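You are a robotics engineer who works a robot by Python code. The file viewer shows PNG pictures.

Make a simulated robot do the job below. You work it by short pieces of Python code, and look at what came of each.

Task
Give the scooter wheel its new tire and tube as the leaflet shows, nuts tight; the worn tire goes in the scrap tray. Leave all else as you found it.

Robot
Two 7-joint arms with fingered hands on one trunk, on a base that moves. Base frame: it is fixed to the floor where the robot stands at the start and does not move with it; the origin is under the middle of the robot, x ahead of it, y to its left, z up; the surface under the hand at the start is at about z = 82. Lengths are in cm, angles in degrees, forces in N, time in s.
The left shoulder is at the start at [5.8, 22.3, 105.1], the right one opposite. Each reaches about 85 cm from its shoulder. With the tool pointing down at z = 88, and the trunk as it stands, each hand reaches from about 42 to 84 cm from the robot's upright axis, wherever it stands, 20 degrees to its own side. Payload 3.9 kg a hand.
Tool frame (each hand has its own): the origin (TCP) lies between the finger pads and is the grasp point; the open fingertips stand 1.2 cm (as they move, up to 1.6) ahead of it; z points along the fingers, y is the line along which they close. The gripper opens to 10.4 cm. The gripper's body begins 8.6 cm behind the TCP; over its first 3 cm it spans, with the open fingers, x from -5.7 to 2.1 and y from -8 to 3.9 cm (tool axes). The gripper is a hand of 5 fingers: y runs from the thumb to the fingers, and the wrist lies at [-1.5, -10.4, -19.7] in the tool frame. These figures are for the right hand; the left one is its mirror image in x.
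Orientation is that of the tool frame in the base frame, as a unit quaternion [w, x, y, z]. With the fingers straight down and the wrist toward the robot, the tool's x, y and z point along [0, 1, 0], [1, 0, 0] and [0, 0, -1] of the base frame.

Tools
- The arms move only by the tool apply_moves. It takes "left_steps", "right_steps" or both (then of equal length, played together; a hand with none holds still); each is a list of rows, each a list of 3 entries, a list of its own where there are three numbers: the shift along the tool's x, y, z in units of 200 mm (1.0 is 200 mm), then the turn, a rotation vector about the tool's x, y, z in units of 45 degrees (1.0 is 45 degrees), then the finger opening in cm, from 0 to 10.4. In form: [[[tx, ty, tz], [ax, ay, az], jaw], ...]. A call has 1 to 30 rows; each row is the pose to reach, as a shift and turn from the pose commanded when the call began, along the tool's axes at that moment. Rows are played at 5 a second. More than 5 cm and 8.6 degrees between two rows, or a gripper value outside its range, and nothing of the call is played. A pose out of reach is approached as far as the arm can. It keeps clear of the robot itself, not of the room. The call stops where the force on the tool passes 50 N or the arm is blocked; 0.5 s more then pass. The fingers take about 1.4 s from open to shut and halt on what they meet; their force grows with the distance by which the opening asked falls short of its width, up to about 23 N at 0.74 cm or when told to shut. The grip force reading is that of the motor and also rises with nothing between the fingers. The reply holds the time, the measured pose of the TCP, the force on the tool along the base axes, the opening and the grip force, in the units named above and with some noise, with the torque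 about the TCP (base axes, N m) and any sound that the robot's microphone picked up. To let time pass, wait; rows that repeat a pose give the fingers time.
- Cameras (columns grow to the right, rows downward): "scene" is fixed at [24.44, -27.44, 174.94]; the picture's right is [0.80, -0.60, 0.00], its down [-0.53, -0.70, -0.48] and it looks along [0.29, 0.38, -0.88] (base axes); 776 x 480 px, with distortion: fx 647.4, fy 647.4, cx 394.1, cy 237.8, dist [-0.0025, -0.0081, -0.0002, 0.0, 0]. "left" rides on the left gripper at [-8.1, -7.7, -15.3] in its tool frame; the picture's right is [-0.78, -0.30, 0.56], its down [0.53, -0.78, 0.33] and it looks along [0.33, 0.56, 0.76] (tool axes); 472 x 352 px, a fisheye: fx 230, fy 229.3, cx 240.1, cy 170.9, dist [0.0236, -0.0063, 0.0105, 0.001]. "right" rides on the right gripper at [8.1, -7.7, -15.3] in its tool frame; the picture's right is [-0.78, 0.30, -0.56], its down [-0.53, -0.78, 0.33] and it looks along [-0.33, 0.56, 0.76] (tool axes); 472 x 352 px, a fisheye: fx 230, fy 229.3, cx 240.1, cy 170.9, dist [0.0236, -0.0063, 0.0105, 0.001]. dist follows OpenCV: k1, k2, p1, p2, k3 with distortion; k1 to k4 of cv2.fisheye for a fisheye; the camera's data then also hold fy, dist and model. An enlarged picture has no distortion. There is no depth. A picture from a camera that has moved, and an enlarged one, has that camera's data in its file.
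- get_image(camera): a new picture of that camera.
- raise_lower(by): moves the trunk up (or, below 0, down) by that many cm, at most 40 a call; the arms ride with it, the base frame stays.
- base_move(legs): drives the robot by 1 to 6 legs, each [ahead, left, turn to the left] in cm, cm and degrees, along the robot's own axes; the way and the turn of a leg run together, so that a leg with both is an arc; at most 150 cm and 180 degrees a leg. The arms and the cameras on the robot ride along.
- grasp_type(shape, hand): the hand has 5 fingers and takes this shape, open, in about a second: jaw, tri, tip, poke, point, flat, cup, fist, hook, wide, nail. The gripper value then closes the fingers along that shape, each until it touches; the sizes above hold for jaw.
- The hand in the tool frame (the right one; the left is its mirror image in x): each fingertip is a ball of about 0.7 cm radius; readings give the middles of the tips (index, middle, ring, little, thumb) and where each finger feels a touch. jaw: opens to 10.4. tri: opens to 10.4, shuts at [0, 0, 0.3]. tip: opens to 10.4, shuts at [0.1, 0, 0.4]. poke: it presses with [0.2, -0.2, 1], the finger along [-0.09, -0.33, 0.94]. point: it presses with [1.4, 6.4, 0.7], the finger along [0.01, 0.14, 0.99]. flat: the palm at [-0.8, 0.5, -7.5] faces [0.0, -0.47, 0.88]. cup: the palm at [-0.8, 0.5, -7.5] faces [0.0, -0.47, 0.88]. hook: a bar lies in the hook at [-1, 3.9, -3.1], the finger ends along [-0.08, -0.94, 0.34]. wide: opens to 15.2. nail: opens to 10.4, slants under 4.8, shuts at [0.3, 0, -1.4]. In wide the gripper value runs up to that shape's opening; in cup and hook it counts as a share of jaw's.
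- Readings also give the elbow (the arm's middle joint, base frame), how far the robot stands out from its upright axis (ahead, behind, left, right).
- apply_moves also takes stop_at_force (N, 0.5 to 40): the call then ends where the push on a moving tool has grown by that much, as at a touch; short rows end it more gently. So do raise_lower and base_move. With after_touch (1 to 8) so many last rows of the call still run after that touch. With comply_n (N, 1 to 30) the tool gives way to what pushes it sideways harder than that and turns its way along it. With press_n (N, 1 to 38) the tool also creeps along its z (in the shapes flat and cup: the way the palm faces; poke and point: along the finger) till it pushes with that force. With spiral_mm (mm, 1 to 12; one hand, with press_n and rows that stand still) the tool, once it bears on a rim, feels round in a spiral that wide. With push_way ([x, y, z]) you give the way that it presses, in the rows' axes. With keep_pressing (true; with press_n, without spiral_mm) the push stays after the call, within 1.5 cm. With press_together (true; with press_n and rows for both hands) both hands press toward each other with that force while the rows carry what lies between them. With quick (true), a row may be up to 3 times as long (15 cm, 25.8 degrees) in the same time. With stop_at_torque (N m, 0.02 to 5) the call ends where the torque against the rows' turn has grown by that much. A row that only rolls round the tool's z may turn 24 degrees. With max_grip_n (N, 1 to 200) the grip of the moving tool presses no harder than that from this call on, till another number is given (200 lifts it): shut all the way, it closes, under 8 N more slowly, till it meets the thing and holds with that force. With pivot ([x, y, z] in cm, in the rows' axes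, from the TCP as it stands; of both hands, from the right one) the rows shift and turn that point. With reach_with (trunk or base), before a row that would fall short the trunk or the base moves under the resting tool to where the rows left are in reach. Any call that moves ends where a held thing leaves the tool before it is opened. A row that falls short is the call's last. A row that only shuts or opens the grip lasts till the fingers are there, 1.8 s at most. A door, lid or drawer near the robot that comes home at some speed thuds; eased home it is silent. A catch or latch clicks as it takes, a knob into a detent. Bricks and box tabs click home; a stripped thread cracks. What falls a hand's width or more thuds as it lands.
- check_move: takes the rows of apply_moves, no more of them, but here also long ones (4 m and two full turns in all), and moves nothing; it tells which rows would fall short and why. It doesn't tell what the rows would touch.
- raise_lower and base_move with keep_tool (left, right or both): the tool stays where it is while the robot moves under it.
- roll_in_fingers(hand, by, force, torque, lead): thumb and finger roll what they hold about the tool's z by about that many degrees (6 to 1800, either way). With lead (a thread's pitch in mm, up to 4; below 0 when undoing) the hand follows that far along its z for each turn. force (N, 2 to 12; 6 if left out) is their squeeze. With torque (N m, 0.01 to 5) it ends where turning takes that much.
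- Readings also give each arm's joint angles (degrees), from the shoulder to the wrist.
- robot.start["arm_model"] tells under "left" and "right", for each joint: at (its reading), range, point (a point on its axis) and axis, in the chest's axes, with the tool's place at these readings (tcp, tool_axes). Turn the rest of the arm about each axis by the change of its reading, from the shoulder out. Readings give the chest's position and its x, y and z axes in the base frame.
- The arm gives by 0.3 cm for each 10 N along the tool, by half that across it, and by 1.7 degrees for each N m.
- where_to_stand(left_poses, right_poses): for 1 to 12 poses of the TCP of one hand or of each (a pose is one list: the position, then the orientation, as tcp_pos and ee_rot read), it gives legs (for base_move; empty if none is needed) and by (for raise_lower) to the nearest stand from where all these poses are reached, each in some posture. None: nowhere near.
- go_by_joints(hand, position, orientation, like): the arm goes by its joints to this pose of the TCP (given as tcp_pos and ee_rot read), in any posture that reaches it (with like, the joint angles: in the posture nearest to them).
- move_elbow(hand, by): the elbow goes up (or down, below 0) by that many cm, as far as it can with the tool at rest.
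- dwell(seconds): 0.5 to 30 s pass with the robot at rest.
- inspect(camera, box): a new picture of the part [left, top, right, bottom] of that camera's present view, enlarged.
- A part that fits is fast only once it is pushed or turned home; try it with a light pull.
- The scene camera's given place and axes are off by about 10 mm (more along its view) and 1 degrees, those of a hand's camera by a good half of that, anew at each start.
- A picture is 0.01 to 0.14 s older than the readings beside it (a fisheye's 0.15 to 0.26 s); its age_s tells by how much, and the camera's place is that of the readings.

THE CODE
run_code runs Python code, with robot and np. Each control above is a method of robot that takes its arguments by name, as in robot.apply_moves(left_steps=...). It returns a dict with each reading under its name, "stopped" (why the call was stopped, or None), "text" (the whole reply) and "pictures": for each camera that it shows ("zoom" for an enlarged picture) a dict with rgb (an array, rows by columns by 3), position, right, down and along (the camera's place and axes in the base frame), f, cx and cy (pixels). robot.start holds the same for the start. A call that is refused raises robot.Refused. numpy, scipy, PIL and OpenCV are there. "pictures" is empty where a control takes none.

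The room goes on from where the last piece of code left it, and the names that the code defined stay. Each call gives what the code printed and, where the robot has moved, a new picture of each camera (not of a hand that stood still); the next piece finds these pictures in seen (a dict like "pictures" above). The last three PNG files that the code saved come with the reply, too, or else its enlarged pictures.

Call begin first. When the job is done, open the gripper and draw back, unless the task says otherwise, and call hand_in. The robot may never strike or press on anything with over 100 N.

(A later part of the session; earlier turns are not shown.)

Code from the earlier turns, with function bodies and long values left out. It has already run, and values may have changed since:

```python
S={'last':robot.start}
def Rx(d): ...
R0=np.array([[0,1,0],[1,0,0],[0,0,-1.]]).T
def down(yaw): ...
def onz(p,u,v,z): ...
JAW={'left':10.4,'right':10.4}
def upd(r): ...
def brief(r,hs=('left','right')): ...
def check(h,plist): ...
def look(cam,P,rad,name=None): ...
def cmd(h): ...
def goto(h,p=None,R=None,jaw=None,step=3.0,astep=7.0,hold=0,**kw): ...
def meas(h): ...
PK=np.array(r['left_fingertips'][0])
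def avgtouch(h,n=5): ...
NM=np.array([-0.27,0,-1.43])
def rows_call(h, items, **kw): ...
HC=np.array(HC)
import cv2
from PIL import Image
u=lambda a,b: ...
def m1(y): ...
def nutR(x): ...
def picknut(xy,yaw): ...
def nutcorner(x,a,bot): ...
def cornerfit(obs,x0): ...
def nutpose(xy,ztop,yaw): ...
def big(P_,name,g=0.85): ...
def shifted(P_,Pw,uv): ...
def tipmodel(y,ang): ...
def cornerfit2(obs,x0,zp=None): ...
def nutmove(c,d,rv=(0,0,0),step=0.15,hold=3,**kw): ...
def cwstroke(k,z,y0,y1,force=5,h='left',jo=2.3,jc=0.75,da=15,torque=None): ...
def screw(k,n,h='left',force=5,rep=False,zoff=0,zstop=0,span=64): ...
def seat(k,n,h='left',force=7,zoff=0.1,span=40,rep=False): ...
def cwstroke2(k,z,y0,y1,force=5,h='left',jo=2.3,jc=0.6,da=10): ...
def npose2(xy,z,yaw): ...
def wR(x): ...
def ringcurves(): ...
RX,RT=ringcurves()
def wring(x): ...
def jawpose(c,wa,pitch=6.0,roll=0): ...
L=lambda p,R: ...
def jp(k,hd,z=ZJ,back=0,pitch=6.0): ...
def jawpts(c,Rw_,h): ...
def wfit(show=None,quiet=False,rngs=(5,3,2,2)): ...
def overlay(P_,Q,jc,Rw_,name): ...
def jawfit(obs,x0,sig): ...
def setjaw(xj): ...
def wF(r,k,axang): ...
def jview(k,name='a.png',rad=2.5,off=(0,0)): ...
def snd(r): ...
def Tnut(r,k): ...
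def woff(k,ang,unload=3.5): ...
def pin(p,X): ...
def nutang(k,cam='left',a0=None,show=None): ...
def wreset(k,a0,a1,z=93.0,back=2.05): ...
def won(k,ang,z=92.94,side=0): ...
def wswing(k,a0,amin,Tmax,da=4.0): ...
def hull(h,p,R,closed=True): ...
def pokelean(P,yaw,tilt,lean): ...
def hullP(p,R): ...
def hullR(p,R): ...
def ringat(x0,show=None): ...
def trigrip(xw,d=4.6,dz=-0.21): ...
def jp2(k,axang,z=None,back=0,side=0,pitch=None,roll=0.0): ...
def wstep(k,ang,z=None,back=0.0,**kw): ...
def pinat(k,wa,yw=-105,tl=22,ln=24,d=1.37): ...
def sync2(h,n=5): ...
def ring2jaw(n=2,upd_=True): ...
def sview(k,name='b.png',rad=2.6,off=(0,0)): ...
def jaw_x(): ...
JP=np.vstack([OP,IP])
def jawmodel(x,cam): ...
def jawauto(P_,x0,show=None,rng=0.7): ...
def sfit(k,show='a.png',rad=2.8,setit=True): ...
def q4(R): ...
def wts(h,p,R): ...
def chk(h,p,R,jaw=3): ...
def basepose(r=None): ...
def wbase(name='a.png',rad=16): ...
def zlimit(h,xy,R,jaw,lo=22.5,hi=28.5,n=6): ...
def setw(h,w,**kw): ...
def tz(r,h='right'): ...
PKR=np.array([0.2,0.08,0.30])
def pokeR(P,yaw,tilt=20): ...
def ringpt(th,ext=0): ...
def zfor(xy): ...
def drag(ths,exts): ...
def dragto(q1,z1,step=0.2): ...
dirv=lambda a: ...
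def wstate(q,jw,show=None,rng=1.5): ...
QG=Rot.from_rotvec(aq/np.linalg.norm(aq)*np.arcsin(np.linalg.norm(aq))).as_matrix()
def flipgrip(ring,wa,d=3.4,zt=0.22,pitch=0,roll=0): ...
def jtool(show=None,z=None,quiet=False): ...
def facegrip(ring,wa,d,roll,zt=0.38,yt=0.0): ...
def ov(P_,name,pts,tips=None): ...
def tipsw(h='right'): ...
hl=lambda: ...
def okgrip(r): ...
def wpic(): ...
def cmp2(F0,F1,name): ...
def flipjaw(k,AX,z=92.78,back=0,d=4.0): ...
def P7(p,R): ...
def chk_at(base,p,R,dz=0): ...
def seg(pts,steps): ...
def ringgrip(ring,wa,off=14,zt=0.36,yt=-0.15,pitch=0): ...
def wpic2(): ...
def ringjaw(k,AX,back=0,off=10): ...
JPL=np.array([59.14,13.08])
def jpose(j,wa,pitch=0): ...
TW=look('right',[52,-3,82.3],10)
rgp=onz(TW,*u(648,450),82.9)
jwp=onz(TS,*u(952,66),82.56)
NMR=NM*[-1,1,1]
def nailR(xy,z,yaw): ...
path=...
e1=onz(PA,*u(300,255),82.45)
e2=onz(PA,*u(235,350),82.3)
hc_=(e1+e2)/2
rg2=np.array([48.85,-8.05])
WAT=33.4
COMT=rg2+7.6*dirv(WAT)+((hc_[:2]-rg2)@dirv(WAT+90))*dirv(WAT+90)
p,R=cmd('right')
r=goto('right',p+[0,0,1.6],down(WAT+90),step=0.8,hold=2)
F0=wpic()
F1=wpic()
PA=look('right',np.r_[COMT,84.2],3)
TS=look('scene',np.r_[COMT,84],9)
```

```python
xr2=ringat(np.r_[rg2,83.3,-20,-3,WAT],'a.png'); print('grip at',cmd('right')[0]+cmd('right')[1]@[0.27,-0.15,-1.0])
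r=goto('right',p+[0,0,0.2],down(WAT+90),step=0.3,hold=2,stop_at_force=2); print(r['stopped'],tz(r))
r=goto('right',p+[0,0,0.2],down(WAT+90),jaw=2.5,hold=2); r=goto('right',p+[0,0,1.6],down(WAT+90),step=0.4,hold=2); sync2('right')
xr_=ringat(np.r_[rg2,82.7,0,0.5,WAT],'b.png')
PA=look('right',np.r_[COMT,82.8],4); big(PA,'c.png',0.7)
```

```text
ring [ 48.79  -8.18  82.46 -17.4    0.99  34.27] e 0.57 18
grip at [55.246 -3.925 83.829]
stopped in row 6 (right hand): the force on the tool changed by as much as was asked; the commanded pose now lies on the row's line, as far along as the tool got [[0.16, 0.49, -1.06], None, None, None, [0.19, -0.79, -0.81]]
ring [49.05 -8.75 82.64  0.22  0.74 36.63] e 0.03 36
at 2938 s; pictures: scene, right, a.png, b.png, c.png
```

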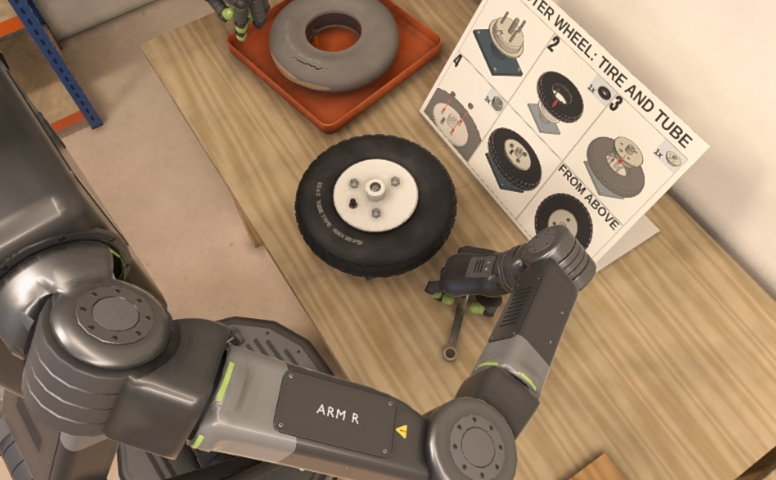

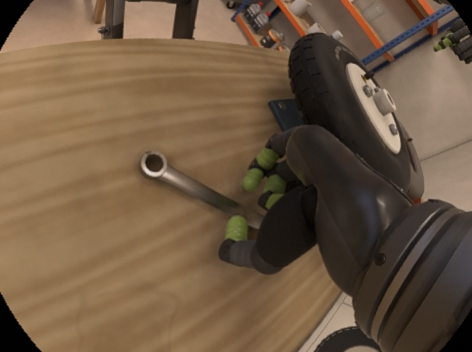

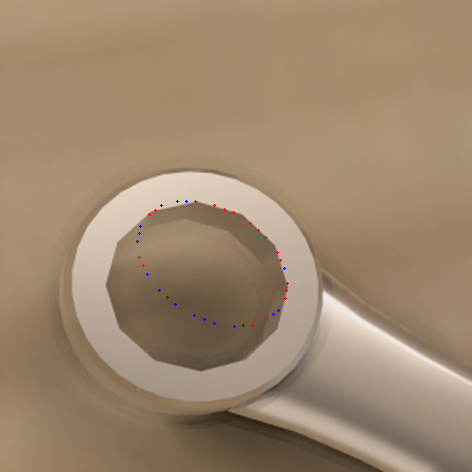

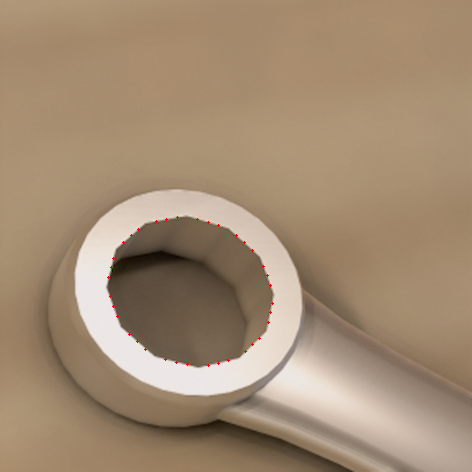

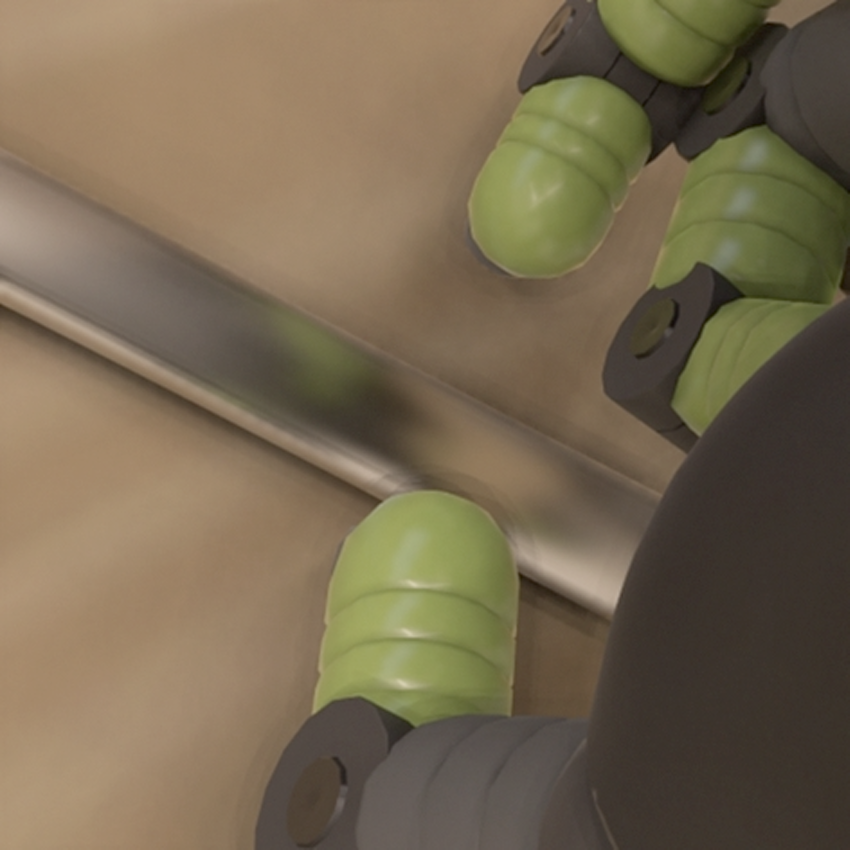

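```python
print('QG',QG,'NMR',NMR,'PKR',PKR,'PK',PK,'R0',R0)
r=upd(robot.dwell(seconds=0.5)); brief(r); print(r['text'])
for c in ['scene','right','left']:
    P=robot.get_image(camera=c)['pictures'][c]; Image.fromarray(P['rgb']).save(f'v_{c}.png')
```

```text
QG [[ 1.    -0.     0.012]
 [-0.     0.999  0.049]
 [-0.012 -0.049  0.999]] NMR [ 0.27  0.   -1.43] PKR [0.2  0.08 0.3 ] PK [-0.17  0.03  0.27] R0 [[ 0.  1.  0.]
 [ 1.  0.  0.]
 [ 0.  0. -1.]]
left pos [ 49.95  42.71 106.04] z [ 0.004  0.003 -1.   ] yaw -69.5 F [1.1, 0.1, 0.3] T [-0.03, 0.0, 0.0] w 0.0 gf 0.0 J [60.8, 68.9, -54.5, 123.5, 97.6, -67.0, -20.0]
right pos [55.24 -3.66 82.91] z [ 0.004  0.001 -1.   ] yaw 123.4 F [-0.7, -0.8, 0.2] T [-0.02, 0.01, -0.04] w 2.49 gf 0.1 J [53.0, 45.7, -69.9, 72.3, 104.8, -82.9, -105.7]
t 2938.0 stopped None []
time: 2938.0
left_tcp_pos: [49.95, 42.71, 106.04]
left_ee_rot: [-0.001, 0.984, 0.178, 0.002]
left_wrist_force: [1.1, 0.1, 0.3]
left_mean force: [0.32, 0.39, -0.15]
left_wrist_torque: [-0.03, 0.0, 0.0]
left_gripper_width: 0.0
left_gripper_force: 0.0
left_shape: poke
left_fingertips: [[-0.24, 0.12, 0.32], [0.98, -0.36, -4.64], [2.51, -0.68, -5.52], [3.72, -0.86, -6.05], [-0.63, -0.29, -4.13]]
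left_joint angles: [60.8, 68.9, -54.5, 123.5, 97.6, -67.0, -20.0]
left_elbow: [27.27, 74.51, 119.46]
right_tcp_pos: [55.24, -3.66, 82.91]
right_ee_rot: [0.002, -0.287, 0.958, 0.0]
right_wrist_force: [-0.7, -0.8, 0.2]
right_mean force: [-0.13, -0.02, -0.2]
right_wrist_torque: [-0.02, 0.01, -0.04]
right_gripper_width: 2.49
right_gripper_force: 0.1
right_shape: nail
right_fingertips: [[0.31, 1.97, -1.44], [-0.9, -0.35, -4.78], [-2.55, -0.71, -5.47], [-3.62, -0.84, -6.13], [0.24, -2.04, -1.54]]
right_joint angles: [53.0, 45.7, -69.9, 72.3, 104.8, -82.9, -105.7]
right_elbow: [34.89, -22.2, 111.01]
trunk travel left (down, up): [-36.5, 2.6]
robot x, y, heading: [13.95, 22.3, 0.6]
stands out: [53.4, 32.3, 59.8, 51.7]
chest position: [11.22, 22.23, 125.01]
chest axes: [[1.0, 0.0031, -0.0043], [-0.0031, 1.0, -0.0001], [0.0043, 0.0002, 1.0]]
at 2938 s; pictures: scene, v_scene.png, v_right.png, v_left.png
```

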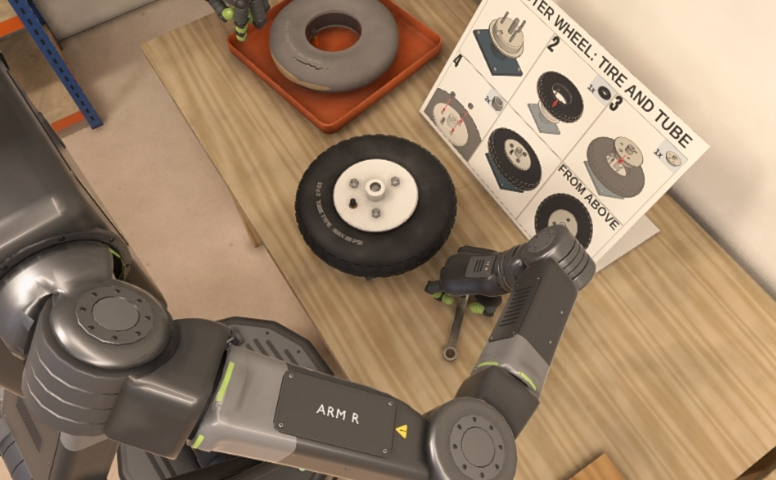

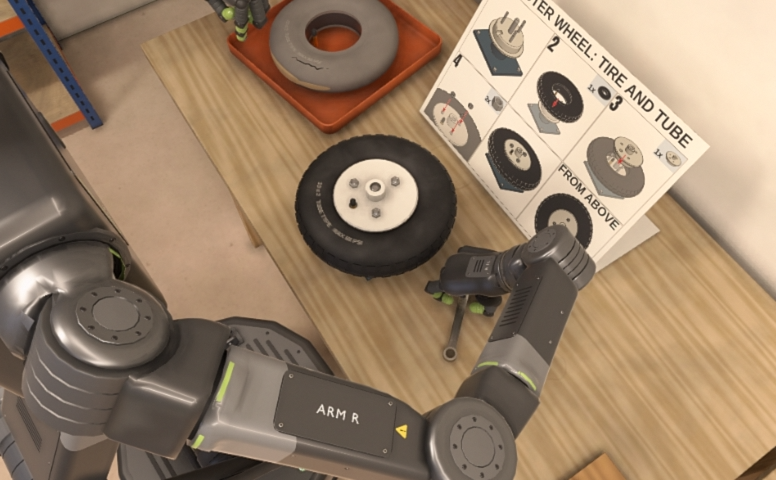

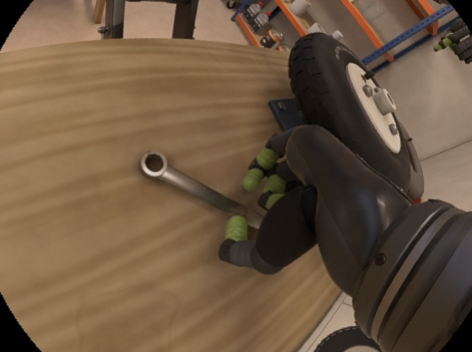

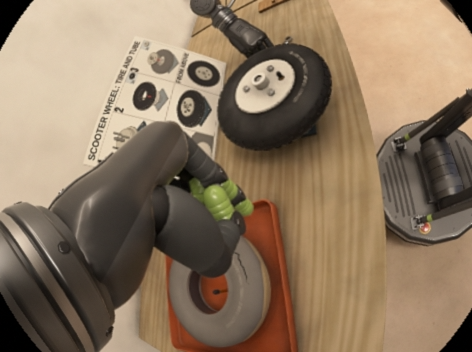

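```python
sync2('right'); print(cmd('right'))
x=ringat([49.0,-8.65,82.5,0,0,36.6],show='a.png')
P=look('right',[54,-5,82.3],7); 
pts=[np.r_[x[:2]+d*dirv(x[5]),82.55] for d in np.arange(0,16,1.)]
p,R=cmd('right'); tips=[p+R@np.array(t) for t in np.array(S['last']['right_fingertips'])[[0,4]]]
print(np.round(tips,2))
ov(P,'b.png',pts,tips)
```

```text
(array([55.318, -3.674, 82.813]), array([[-0.835, -0.551,  0.004],
       [-0.551,  0.835,  0.002],
       [-0.004, -0.001, -1.   ]]))
ring [49.23 -8.61 82.66  0.06  0.66 36.87] e 0.01 36
[[53.97 -2.2  84.25]
 [56.24 -5.51 84.35]]
at 2938 s; pictures: a.png, b.png
```

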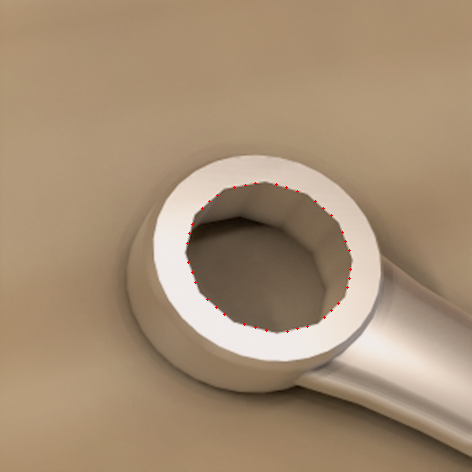

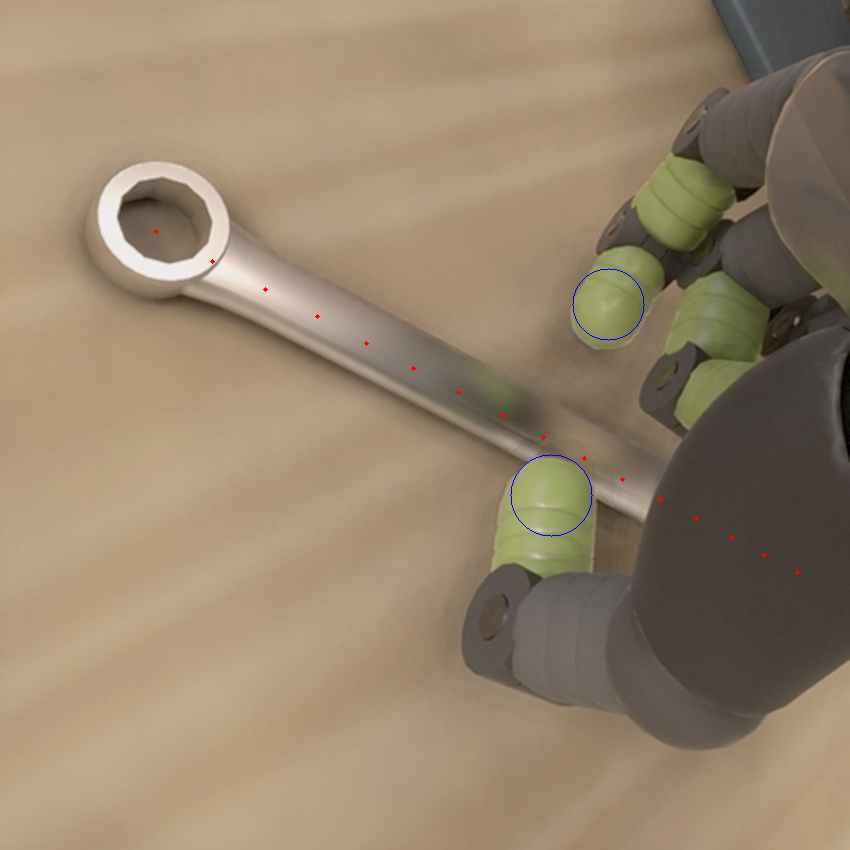

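```python
print(np.round(np.linalg.norm(RX[:,:2],axis=1),2),RX[:,2]); print(np.round(JP,2).tolist())
P=look('right',[49.2,-8.6,82.9],1.5); big(P,'a.png')
```

```text
[0.73 0.72 0.73 0.73 0.72 0.73 0.73 0.72 0.73 0.73 0.72 0.73 0.73 0.72 0.73 0.73 0.72 0.73 0.73 0.72 0.73 0.73 0.72 0.73 0.73 0.72 0.73 0.73 0.72
 0.73 0.73 0.72 0.73 0.73 0.72 0.73] [0.44 0.44 0.44 0.44 0.44 0.44 0.44 0.44 0.44 0.44 0.44 0.44 0.44 0.44 0.44 0.44 0.44 0.44 0.44 0.44 0.44 0.44 0.44 0.44 0.44 0.44 0.44 0.44 0.44
 0.44 0.44 0.44 0.44 0.44 0.44 0.44]
[[0.93, 0.92, 0.0], [0.81, 1.06, 0.0], [0.68, 1.17, 0.0], [0.54, 1.27, 0.0], [0.4, 1.34, 0.0], [0.25, 1.4, 0.0], [0.09, 1.43, 0.0], [-0.07, 1.45, 0.0], [-0.23, 1.45, 0.0], [-0.38, 1.42, 0.0], [-0.53, 1.38, 0.0], [-0.68, 1.33, 0.0], [-0.82, 1.25, 0.0], [-0.95, 1.16, 0.0], [-1.07, 1.06, 0.0], [-1.18, 0.94, 0.0], [-1.28, 0.82, 0.0], [-1.37, 0.68, 0.0], [-1.44, 0.54, 0.0], [-1.5, 0.4, 0.0], [-1.54, 0.25, 0.0], [-1.57, 0.1, 0.0], [-1.57, -0.06, 0.0], [-1.56, -0.21, 0.0], [-1.53, -0.35, 0.0], [-1.47, -0.5, 0.0], [-1.4, -0.64, 0.0], [-1.32, -0.77, 0.0], [-1.22, -0.9, 0.0], [-1.11, -1.01, 0.0], [-0.99, -1.12, 0.0], [-0.86, -1.22, 0.0], [-0.72, -1.3, 0.0], [-0.57, -1.37, 0.0], [-0.42, -1.42, 0.0], [-0.27, -1.45, 0.0], [-0.12, -1.47, 0.0], [0.04, -1.47, 0.0], [0.19, -1.45, 0.0], [0.34, -1.4, 0.0], [0.49, -1.34, 0.0], [0.63, -1.24, 0.0], [0.77, -1.13, 0.0], [0.89, -0.98, 0.0], [0.87, 0.69, 0.0], [0.7, 0.69, 0.0], [0.54, 0.69, 0.0], [0.37, 0.69, 0.0], [0.2, 0.68, 0.0], [0.04, 0.68, 0.0], [-0.13, 0.68, 0.0], [-0.29, 0.68, 0.0], [-0.42, 0.6, 0.0], [-0.5, 0.43, 0.0], [-0.59, 0.26, 0.0], [-0.67, 0.08, 0.0], [-0.67, -0.08, 0.0], [-0.59, -0.26, 0.0], [-0.5, -0.43, 0.0], [-0.42, -0.6, 0.0], [-0.29, -0.68, 0.0], [-0.13, -0.68, 0.0], [0.04, -0.68, 0.0], [0.2, -0.68, 0.0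], [0.37, -0.69, 0.0], [0.54, -0.69, 0.0], [0.7, -0.69, 0.0], [0.87, -0.69, 0.0]]
at 2938 s; pictures: a.png
```

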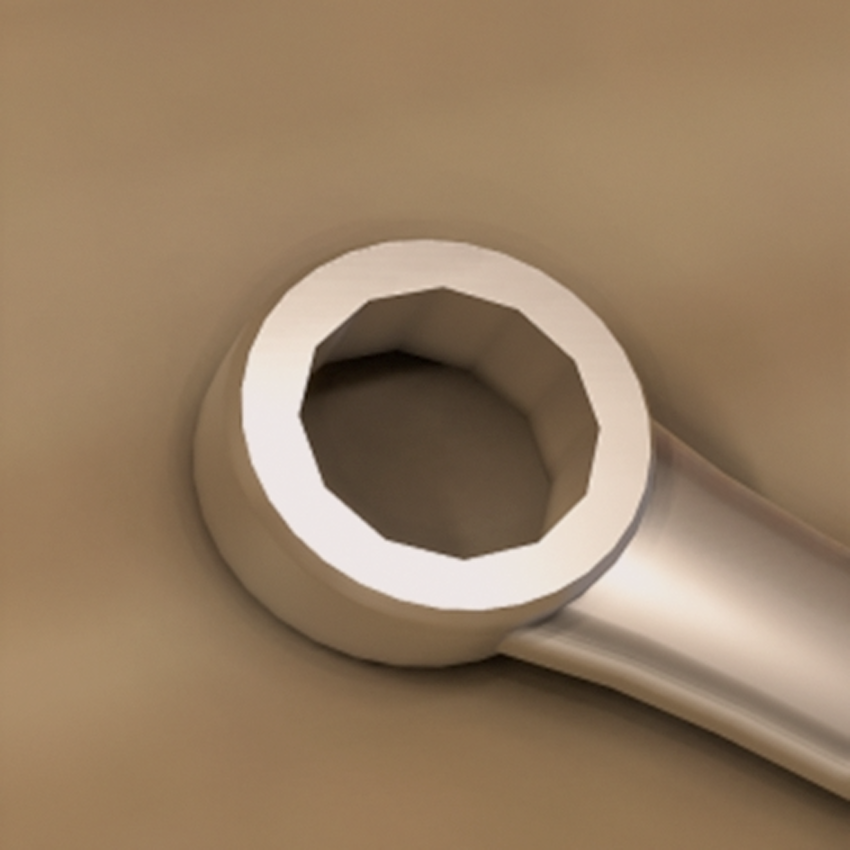

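```python
ring=np.array([49.15,-8.62]); wa=36.5
c=ring+7.4*dirv(wa); print(c)
def nailR2(xy,z,yaw,roll=0):
    R=down(yaw)@Rx(roll); return np.array([xy[0],xy[1],z])-R@NMR,R
for rl in (-1.5,1.5):
    p,R=nailR2(c,83.2,wa+90,rl); print(rl,[np.round(p+R@np.array(t),2) for t in ([0.31,1.97,-1.44],[0.24,-2.04,-1.54])])
print(chk('right',*nailR2(c,82.7,wa+90,0),2.4))
```

```text
[55.099 -4.218]
-1.5 [array([53.9 , -2.66, 83.26]), array([56.34, -5.84, 83.26])]
1.5 [array([53.89, -2.66, 83.16]), array([56.33, -5.84, 83.36])]
OK
at 2938 s; pictures: scene
```

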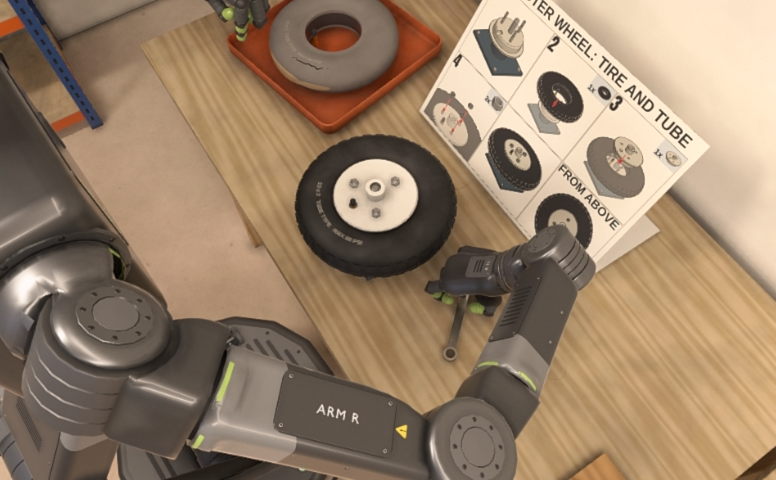

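```python
r=goto('right',*nailR2(c,84.0,wa+90,-1.5),jaw=2.4,step=0.5,astep=2,hold=1)
r=goto('right',*nailR2(c,83.1,wa+90,-1.5),step=0.3,hold=2,stop_at_force=3); brief(r,['right']); print(tz(r))
sync2('right',3)
p,R=cmd('right')
r=rows_call('right',[(p,R,2.4)]*10,press_n=3); brief(r,['right']); print(tz(r), r['right_fingertips'], r.get('right_mean force'))
P=look('right',np.r_[c,82.4],3); big(P,'a.png')
```

```text
right pos [55.28 -4.11 81.57] z [-0.025  0.017 -1.   ] yaw 126.1 F [0.0, 0.0, 0.2] T [-0.01, -0.01, 0.02] w 2.49 gf 0.1 J [52.8, 43.4, -70.0, 67.0, 105.3, -85.7, -110.8]
t 2940.2 stopped None []
None
right pos [55.39 -4.1  81.29] z [-0.02   0.015 -1.   ] yaw 126.1 F [-0.1, -1.5, 3.7] T [-0.05, -0.07, -0.04] w 2.34 gf 0.1 J [52.5, 43.3, -70.0, 66.8, 105.0, -85.5, -110.9]
t 2942.5 stopped None ['right_touch: [-, -, -, -, [-0.03, -2.1, -0.69]]']
[None, None, None, None, [-0.03, -2.1, -0.69]] [[0.2, 1.92, -1.39], [-0.9, -0.35, -4.78], [-2.55, -0.71, -5.47], [-3.62, -0.84, -6.13], [0.24, -2.04, -1.54]] [-0.04, -0.5, 2.2]
at 2942 s; pictures: scene, right, a.png
```

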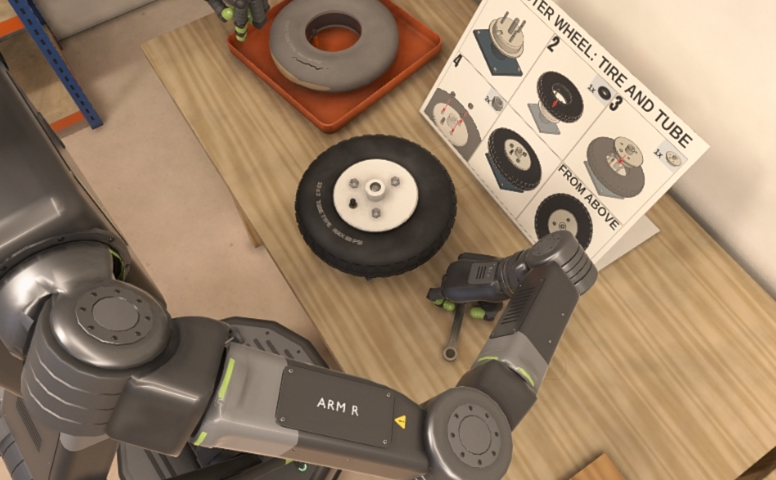

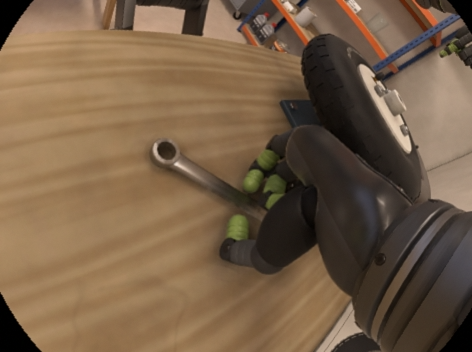

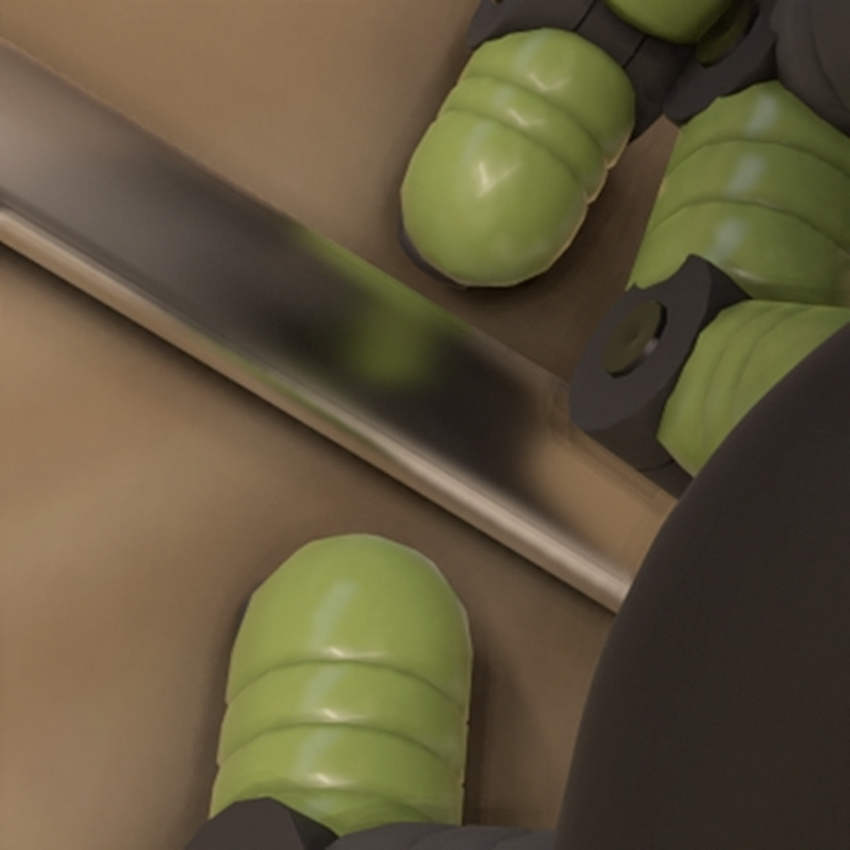

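```python
sync2('right',3); p,R=cmd('right')
r=rows_call('right',[(p,R,0.0)]*8,press_n=3,max_grip_n=5); brief(r,['right']); print(tz(r), r['right_fingertips'], r.get('right_mean force'))
T=avgtouch('right',3)
P=look('right',np.r_[c,82.4],3); big(P,'a.png')
P=look('right',np.r_[ring+3*dirv(wa),82.4],5); big(P,'b.png')
```

```text
right pos [55.23 -4.09 81.24] z [-0.023  0.018 -1.   ] yaw 126.2 F [0.3, 0.6, 1.9] T [-0.01, 0.02, 0.01] w 0.85 gf 4.9 J [52.5, 43.1, -70.0, 66.5, 105.1, -85.6, -111.1]
t 2944.6 stopped None ['right_touch: [[0.34, 0.62, -1.22], -, -, -, [0.27, -0.76, -1.19]]']
[[0.34, 0.62, -1.22], None, None, None, [0.27, -0.76, -1.19]] [[0.42, 1.03, -1.4], [-0.78, -0.34, -5.69], [-2.39, -0.57, -6.29], [-3.6, -0.6, -6.86], [0.31, -1.25, -1.62]] [0.38, 0.12, 2.98]
  touch [[0.41, 0.55, -1.22], None, None, None, [0.31, -0.76, -1.18]] F [0.567 0.1   3.1  ] w 0.84
at 2946 s; pictures: scene, right, a.png, b.png
```

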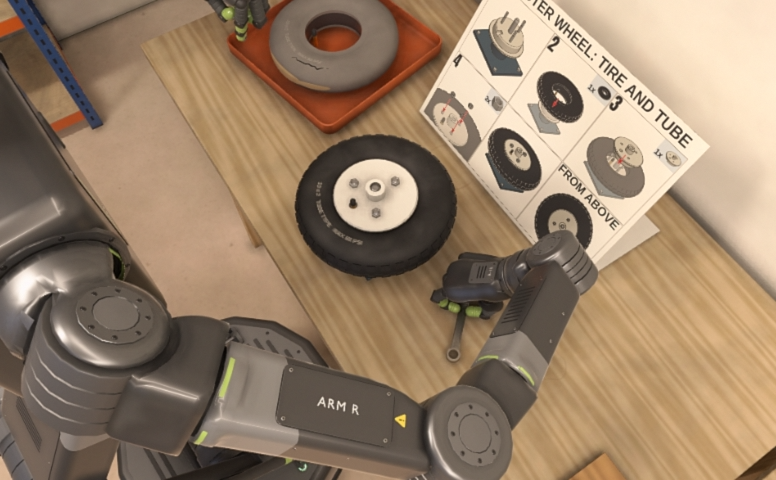

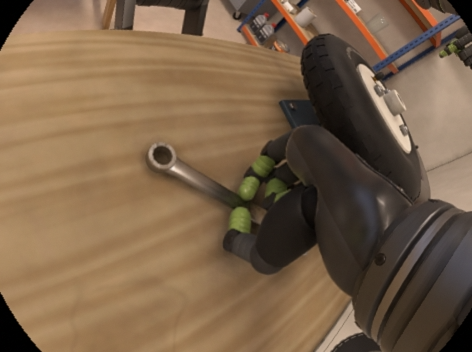

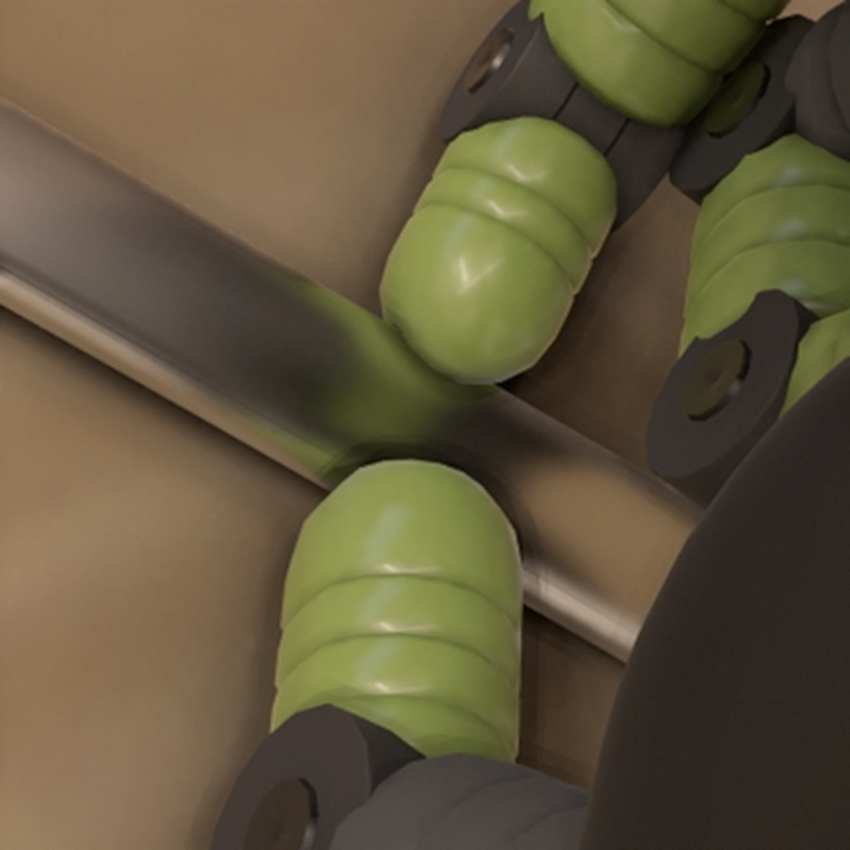

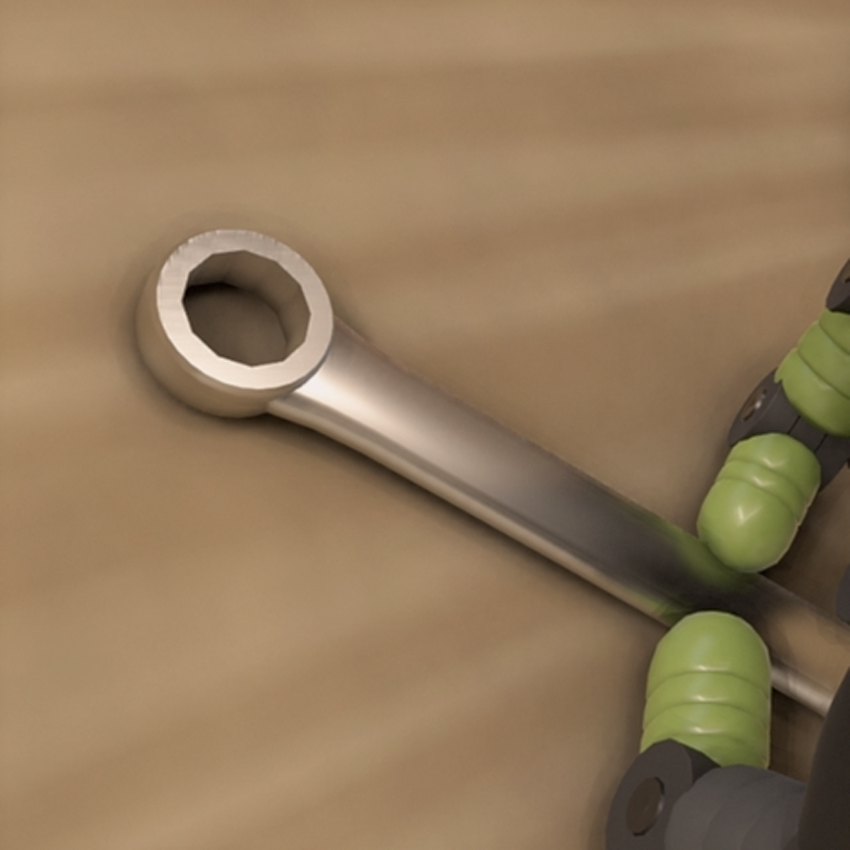

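```python
sync2('right',3); p,R=cmd('right')
r=goto('right',p+[0,0,1.2],R,step=0.3,hold=1); brief(r,['right'])
def wstate(x0,show=None):
    x=ringat(x0,show); p_,R_=meas('right'); print('   ring in tool',np.round(R_.T@(x[:3]-p_),2)); return x
x=wstate([49.3,-8.8,83.7,0,0,38.5],'a.png')
for i in range(3):
    r=upd(robot.dwell(seconds=3)); print(tz(r),r['right_gripper_width'],r['right_mean force']); x=wstate(x)
P=look('right',np.r_[ring+4*dirv(wa),83.4],6); big(P,'b.png')
```

```text
right pos [55.18 -4.1  82.45] z [-0.023  0.018 -1.   ] yaw 126.2 F [-1.1, -0.6, -0.1] T [0.01, 0.0, 0.03] w 0.58 gf 5.6 J [53.0, 44.1, -69.5, 68.6, 105.3, -86.3, -109.6]
t 2947.7 stopped None ['right_touch: [[0.32, 0.3, -1.23], -, -, -, [0.12, -0.88, -0.67]]']
ring [49.45 -9.06 83.34  3.92  0.07 36.15] e 0.32 26
   ring in tool [ 7.62 -0.6  -0.87]
[[0.28, 0.33, -1.23], None, None, None, [0.17, -0.92, -0.75]] 0.57 [-0.01, 0.01, -0.69]
ring [49.6  -9.3  83.38  1.42  4.31 38.37] e 0.61 28
   ring in tool [ 7.63 -0.88 -0.93]
[[0.35, 0.45, -1.05], None, None, None, [0.03, -0.9, -0.69]] 0.47 [-0.03, 0.01, -0.6]
ring [49.54 -9.2  83.69  0.15  4.61 39.14] e 0.58 28
   ring in tool [ 7.63 -0.75 -1.23]
[[0.35, 0.32, -1.11], None, None, None, [0.21, -0.96, -0.7]] 0.58 [-0.18, -0.06, -0.88]
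ring [49.55 -9.26 83.73  1.44  4.78 38.06] e 0.68 33
   ring in tool [ 7.66 -0.8  -1.27]
at 2957 s; pictures: scene, right, a.png, b.png
```

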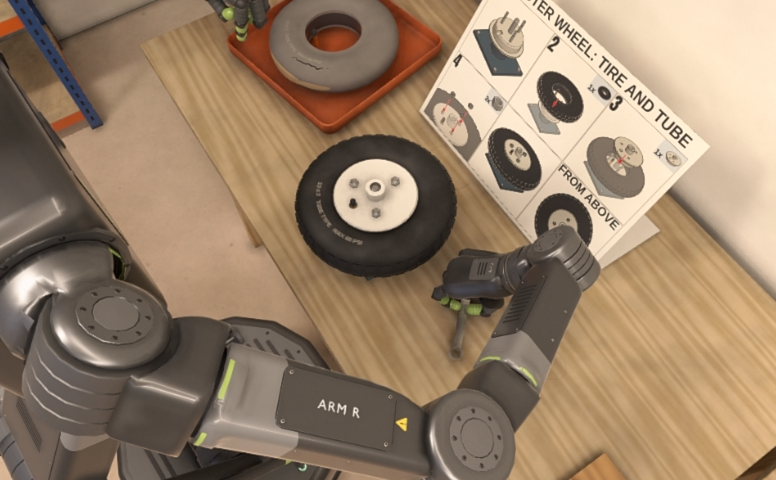

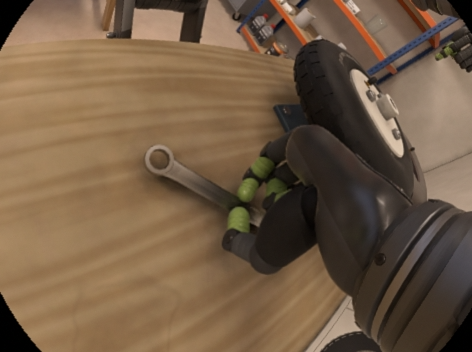

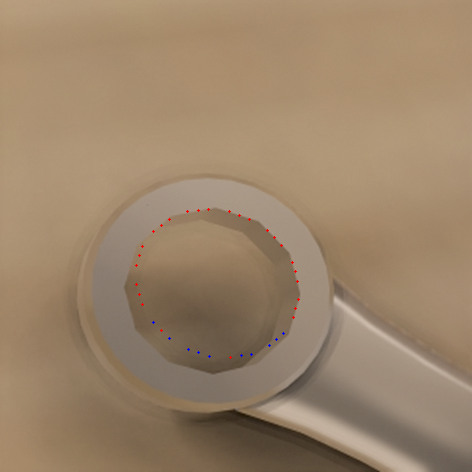

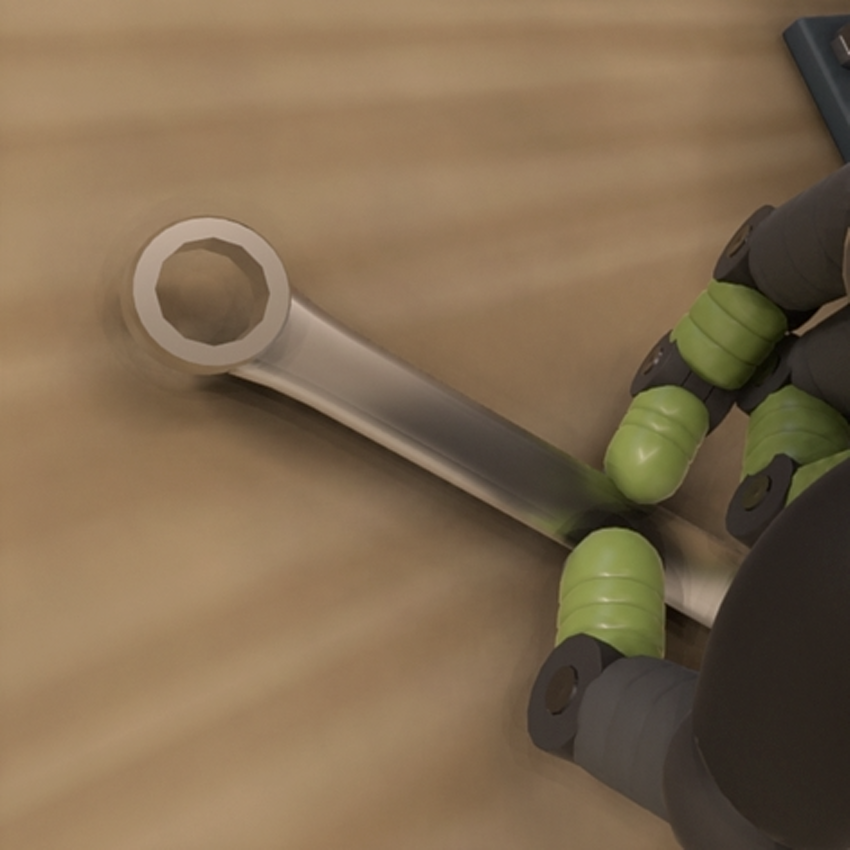

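```python
BOXW=[135,130,275,235]
def zp(): return robot.inspect(camera='right',box=BOXW)['pictures']['zoom']['rgb']
A0=zp()
p,R=cmd('right')
for i in range(2):
    r=goto('right',p+[-2,-2,0.3],R,step=0.5); r=goto('right',p,R,step=0.5,hold=1)
    print(tz(r),r['right_gripper_width'])
r=upd(robot.dwell(seconds=2)); print(tz(r),r['right_gripper_width'],r['right_mean force'])
A1=zp()
im=np.stack([cv2.cvtColor(A0,cv2.COLOR_RGB2GRAY),cv2.cvtColor(A1,cv2.COLOR_RGB2GRAY),cv2.cvtColor(A1,cv2.COLOR_RGB2GRAY)],-1)
Image.fromarray(cv2.resize(np.clip(im*1.4,0,255).astype(np.uint8),None,fx=1.8,fy=1.8,interpolation=cv2.INTER_CUBIC)).save('a.png')
P=look('scene',[55,-4,83],9); big(P,'b.png')
P=look('left',[55,-4,83],9); big(P,'c.png')
```

```text
[[0.34, 0.47, -1.11], None, None, None, [0.26, -0.9, -0.66]] 0.58
[[0.38, 0.43, -1.11], None, None, None, [0.22, -0.94, -0.69]] 0.58
[[0.31, 0.41, -1.08], None, None, None, [0.28, -0.93, -0.71]] 0.58 [-0.15, -0.12, -0.84]
at 2965 s; pictures: scene, a.png, b.png, c.png
```

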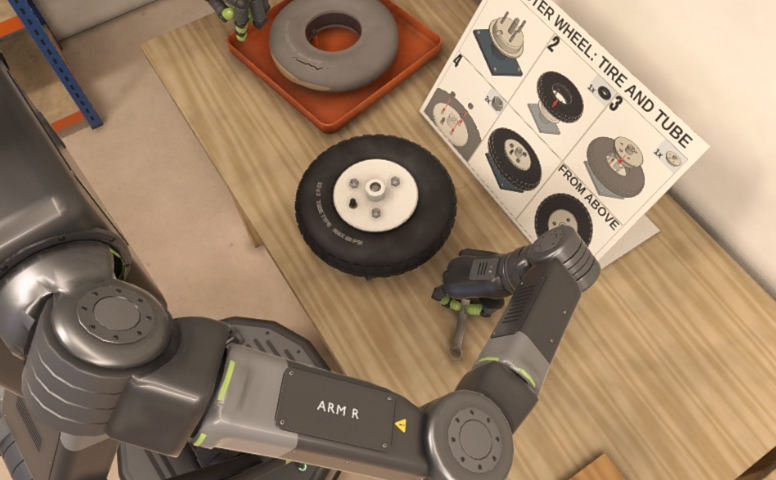

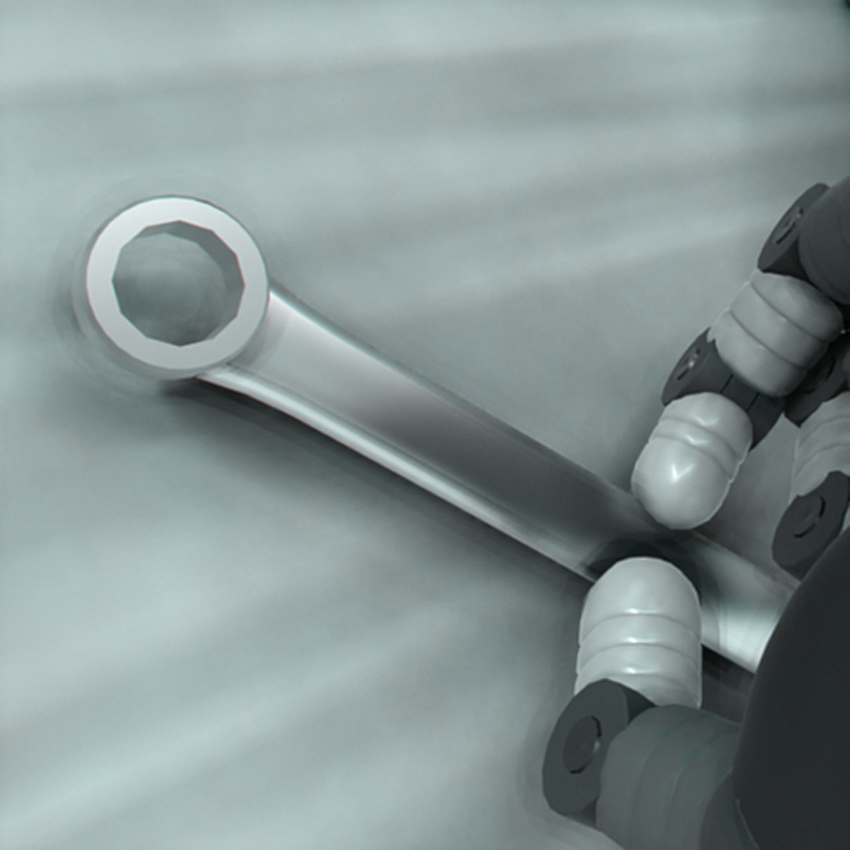

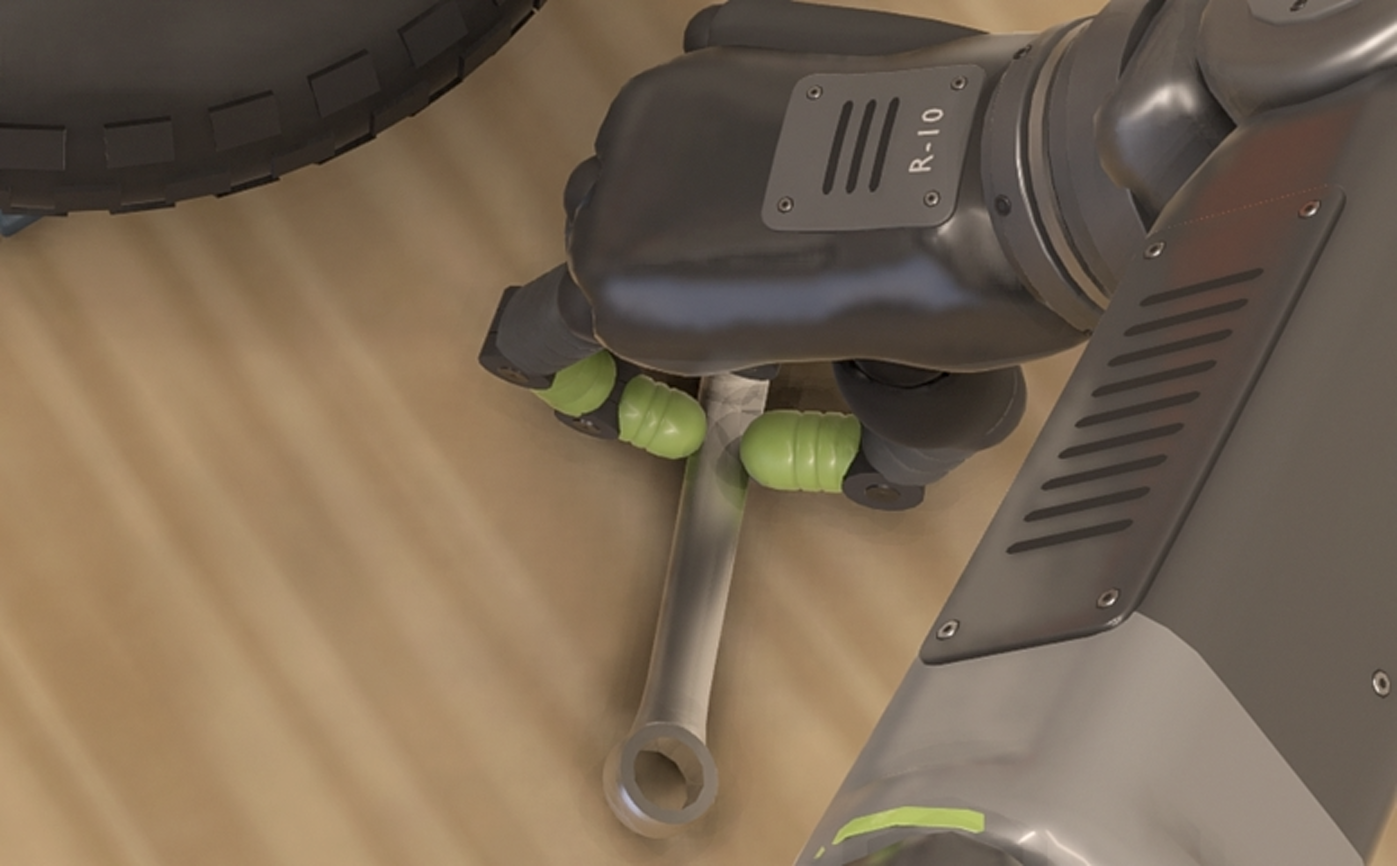

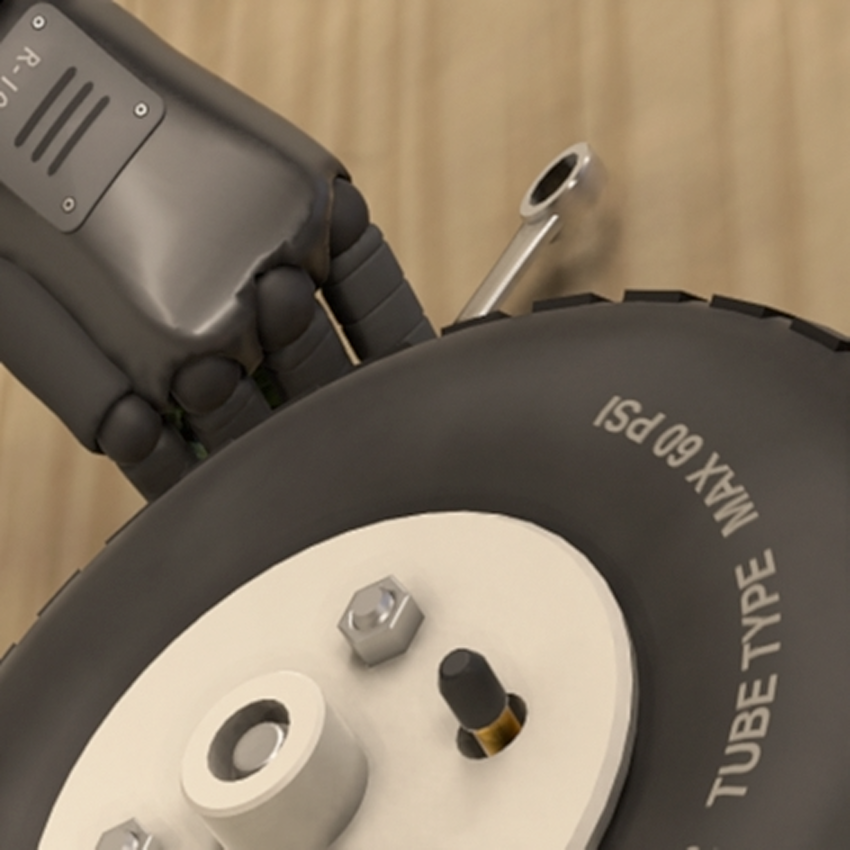

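```python
x=np.array([49.5,-9.2,83.5,28,0,38.])
for i in range(2): x=ringat(x,'a.png')
print(x)
# triangulate with the scene and left cameras
Ps=look('scene',x[:3],3); Pl=look('left',x[:3],3)
def ringov(P_,x,name):
    X=wring(x)[0]; R_=wR(x)
    extra=[x[:3]+R_@[d,s*0.575,0.2] for d in (2,3,4,5,6) for s in (-1,1)]
    ov(P_,name,np.vstack([X,extra]))
ringov(Ps,x,'b.png'); P=look('right',x[:3]+np.r_[3*dirv(38),0],5); ringov(P,x,'c.png')
```

```text
ring [49.59 -9.3  83.85 16.55  2.24 38.8 ] e 0.04 36
ring [49.58 -9.29 83.83 16.34  2.59 39.1 ] e 0.01 36
[49.581 -9.292 83.833 16.34   2.591 39.098]
at 2965 s; pictures: a.png, b.png, c.png
```

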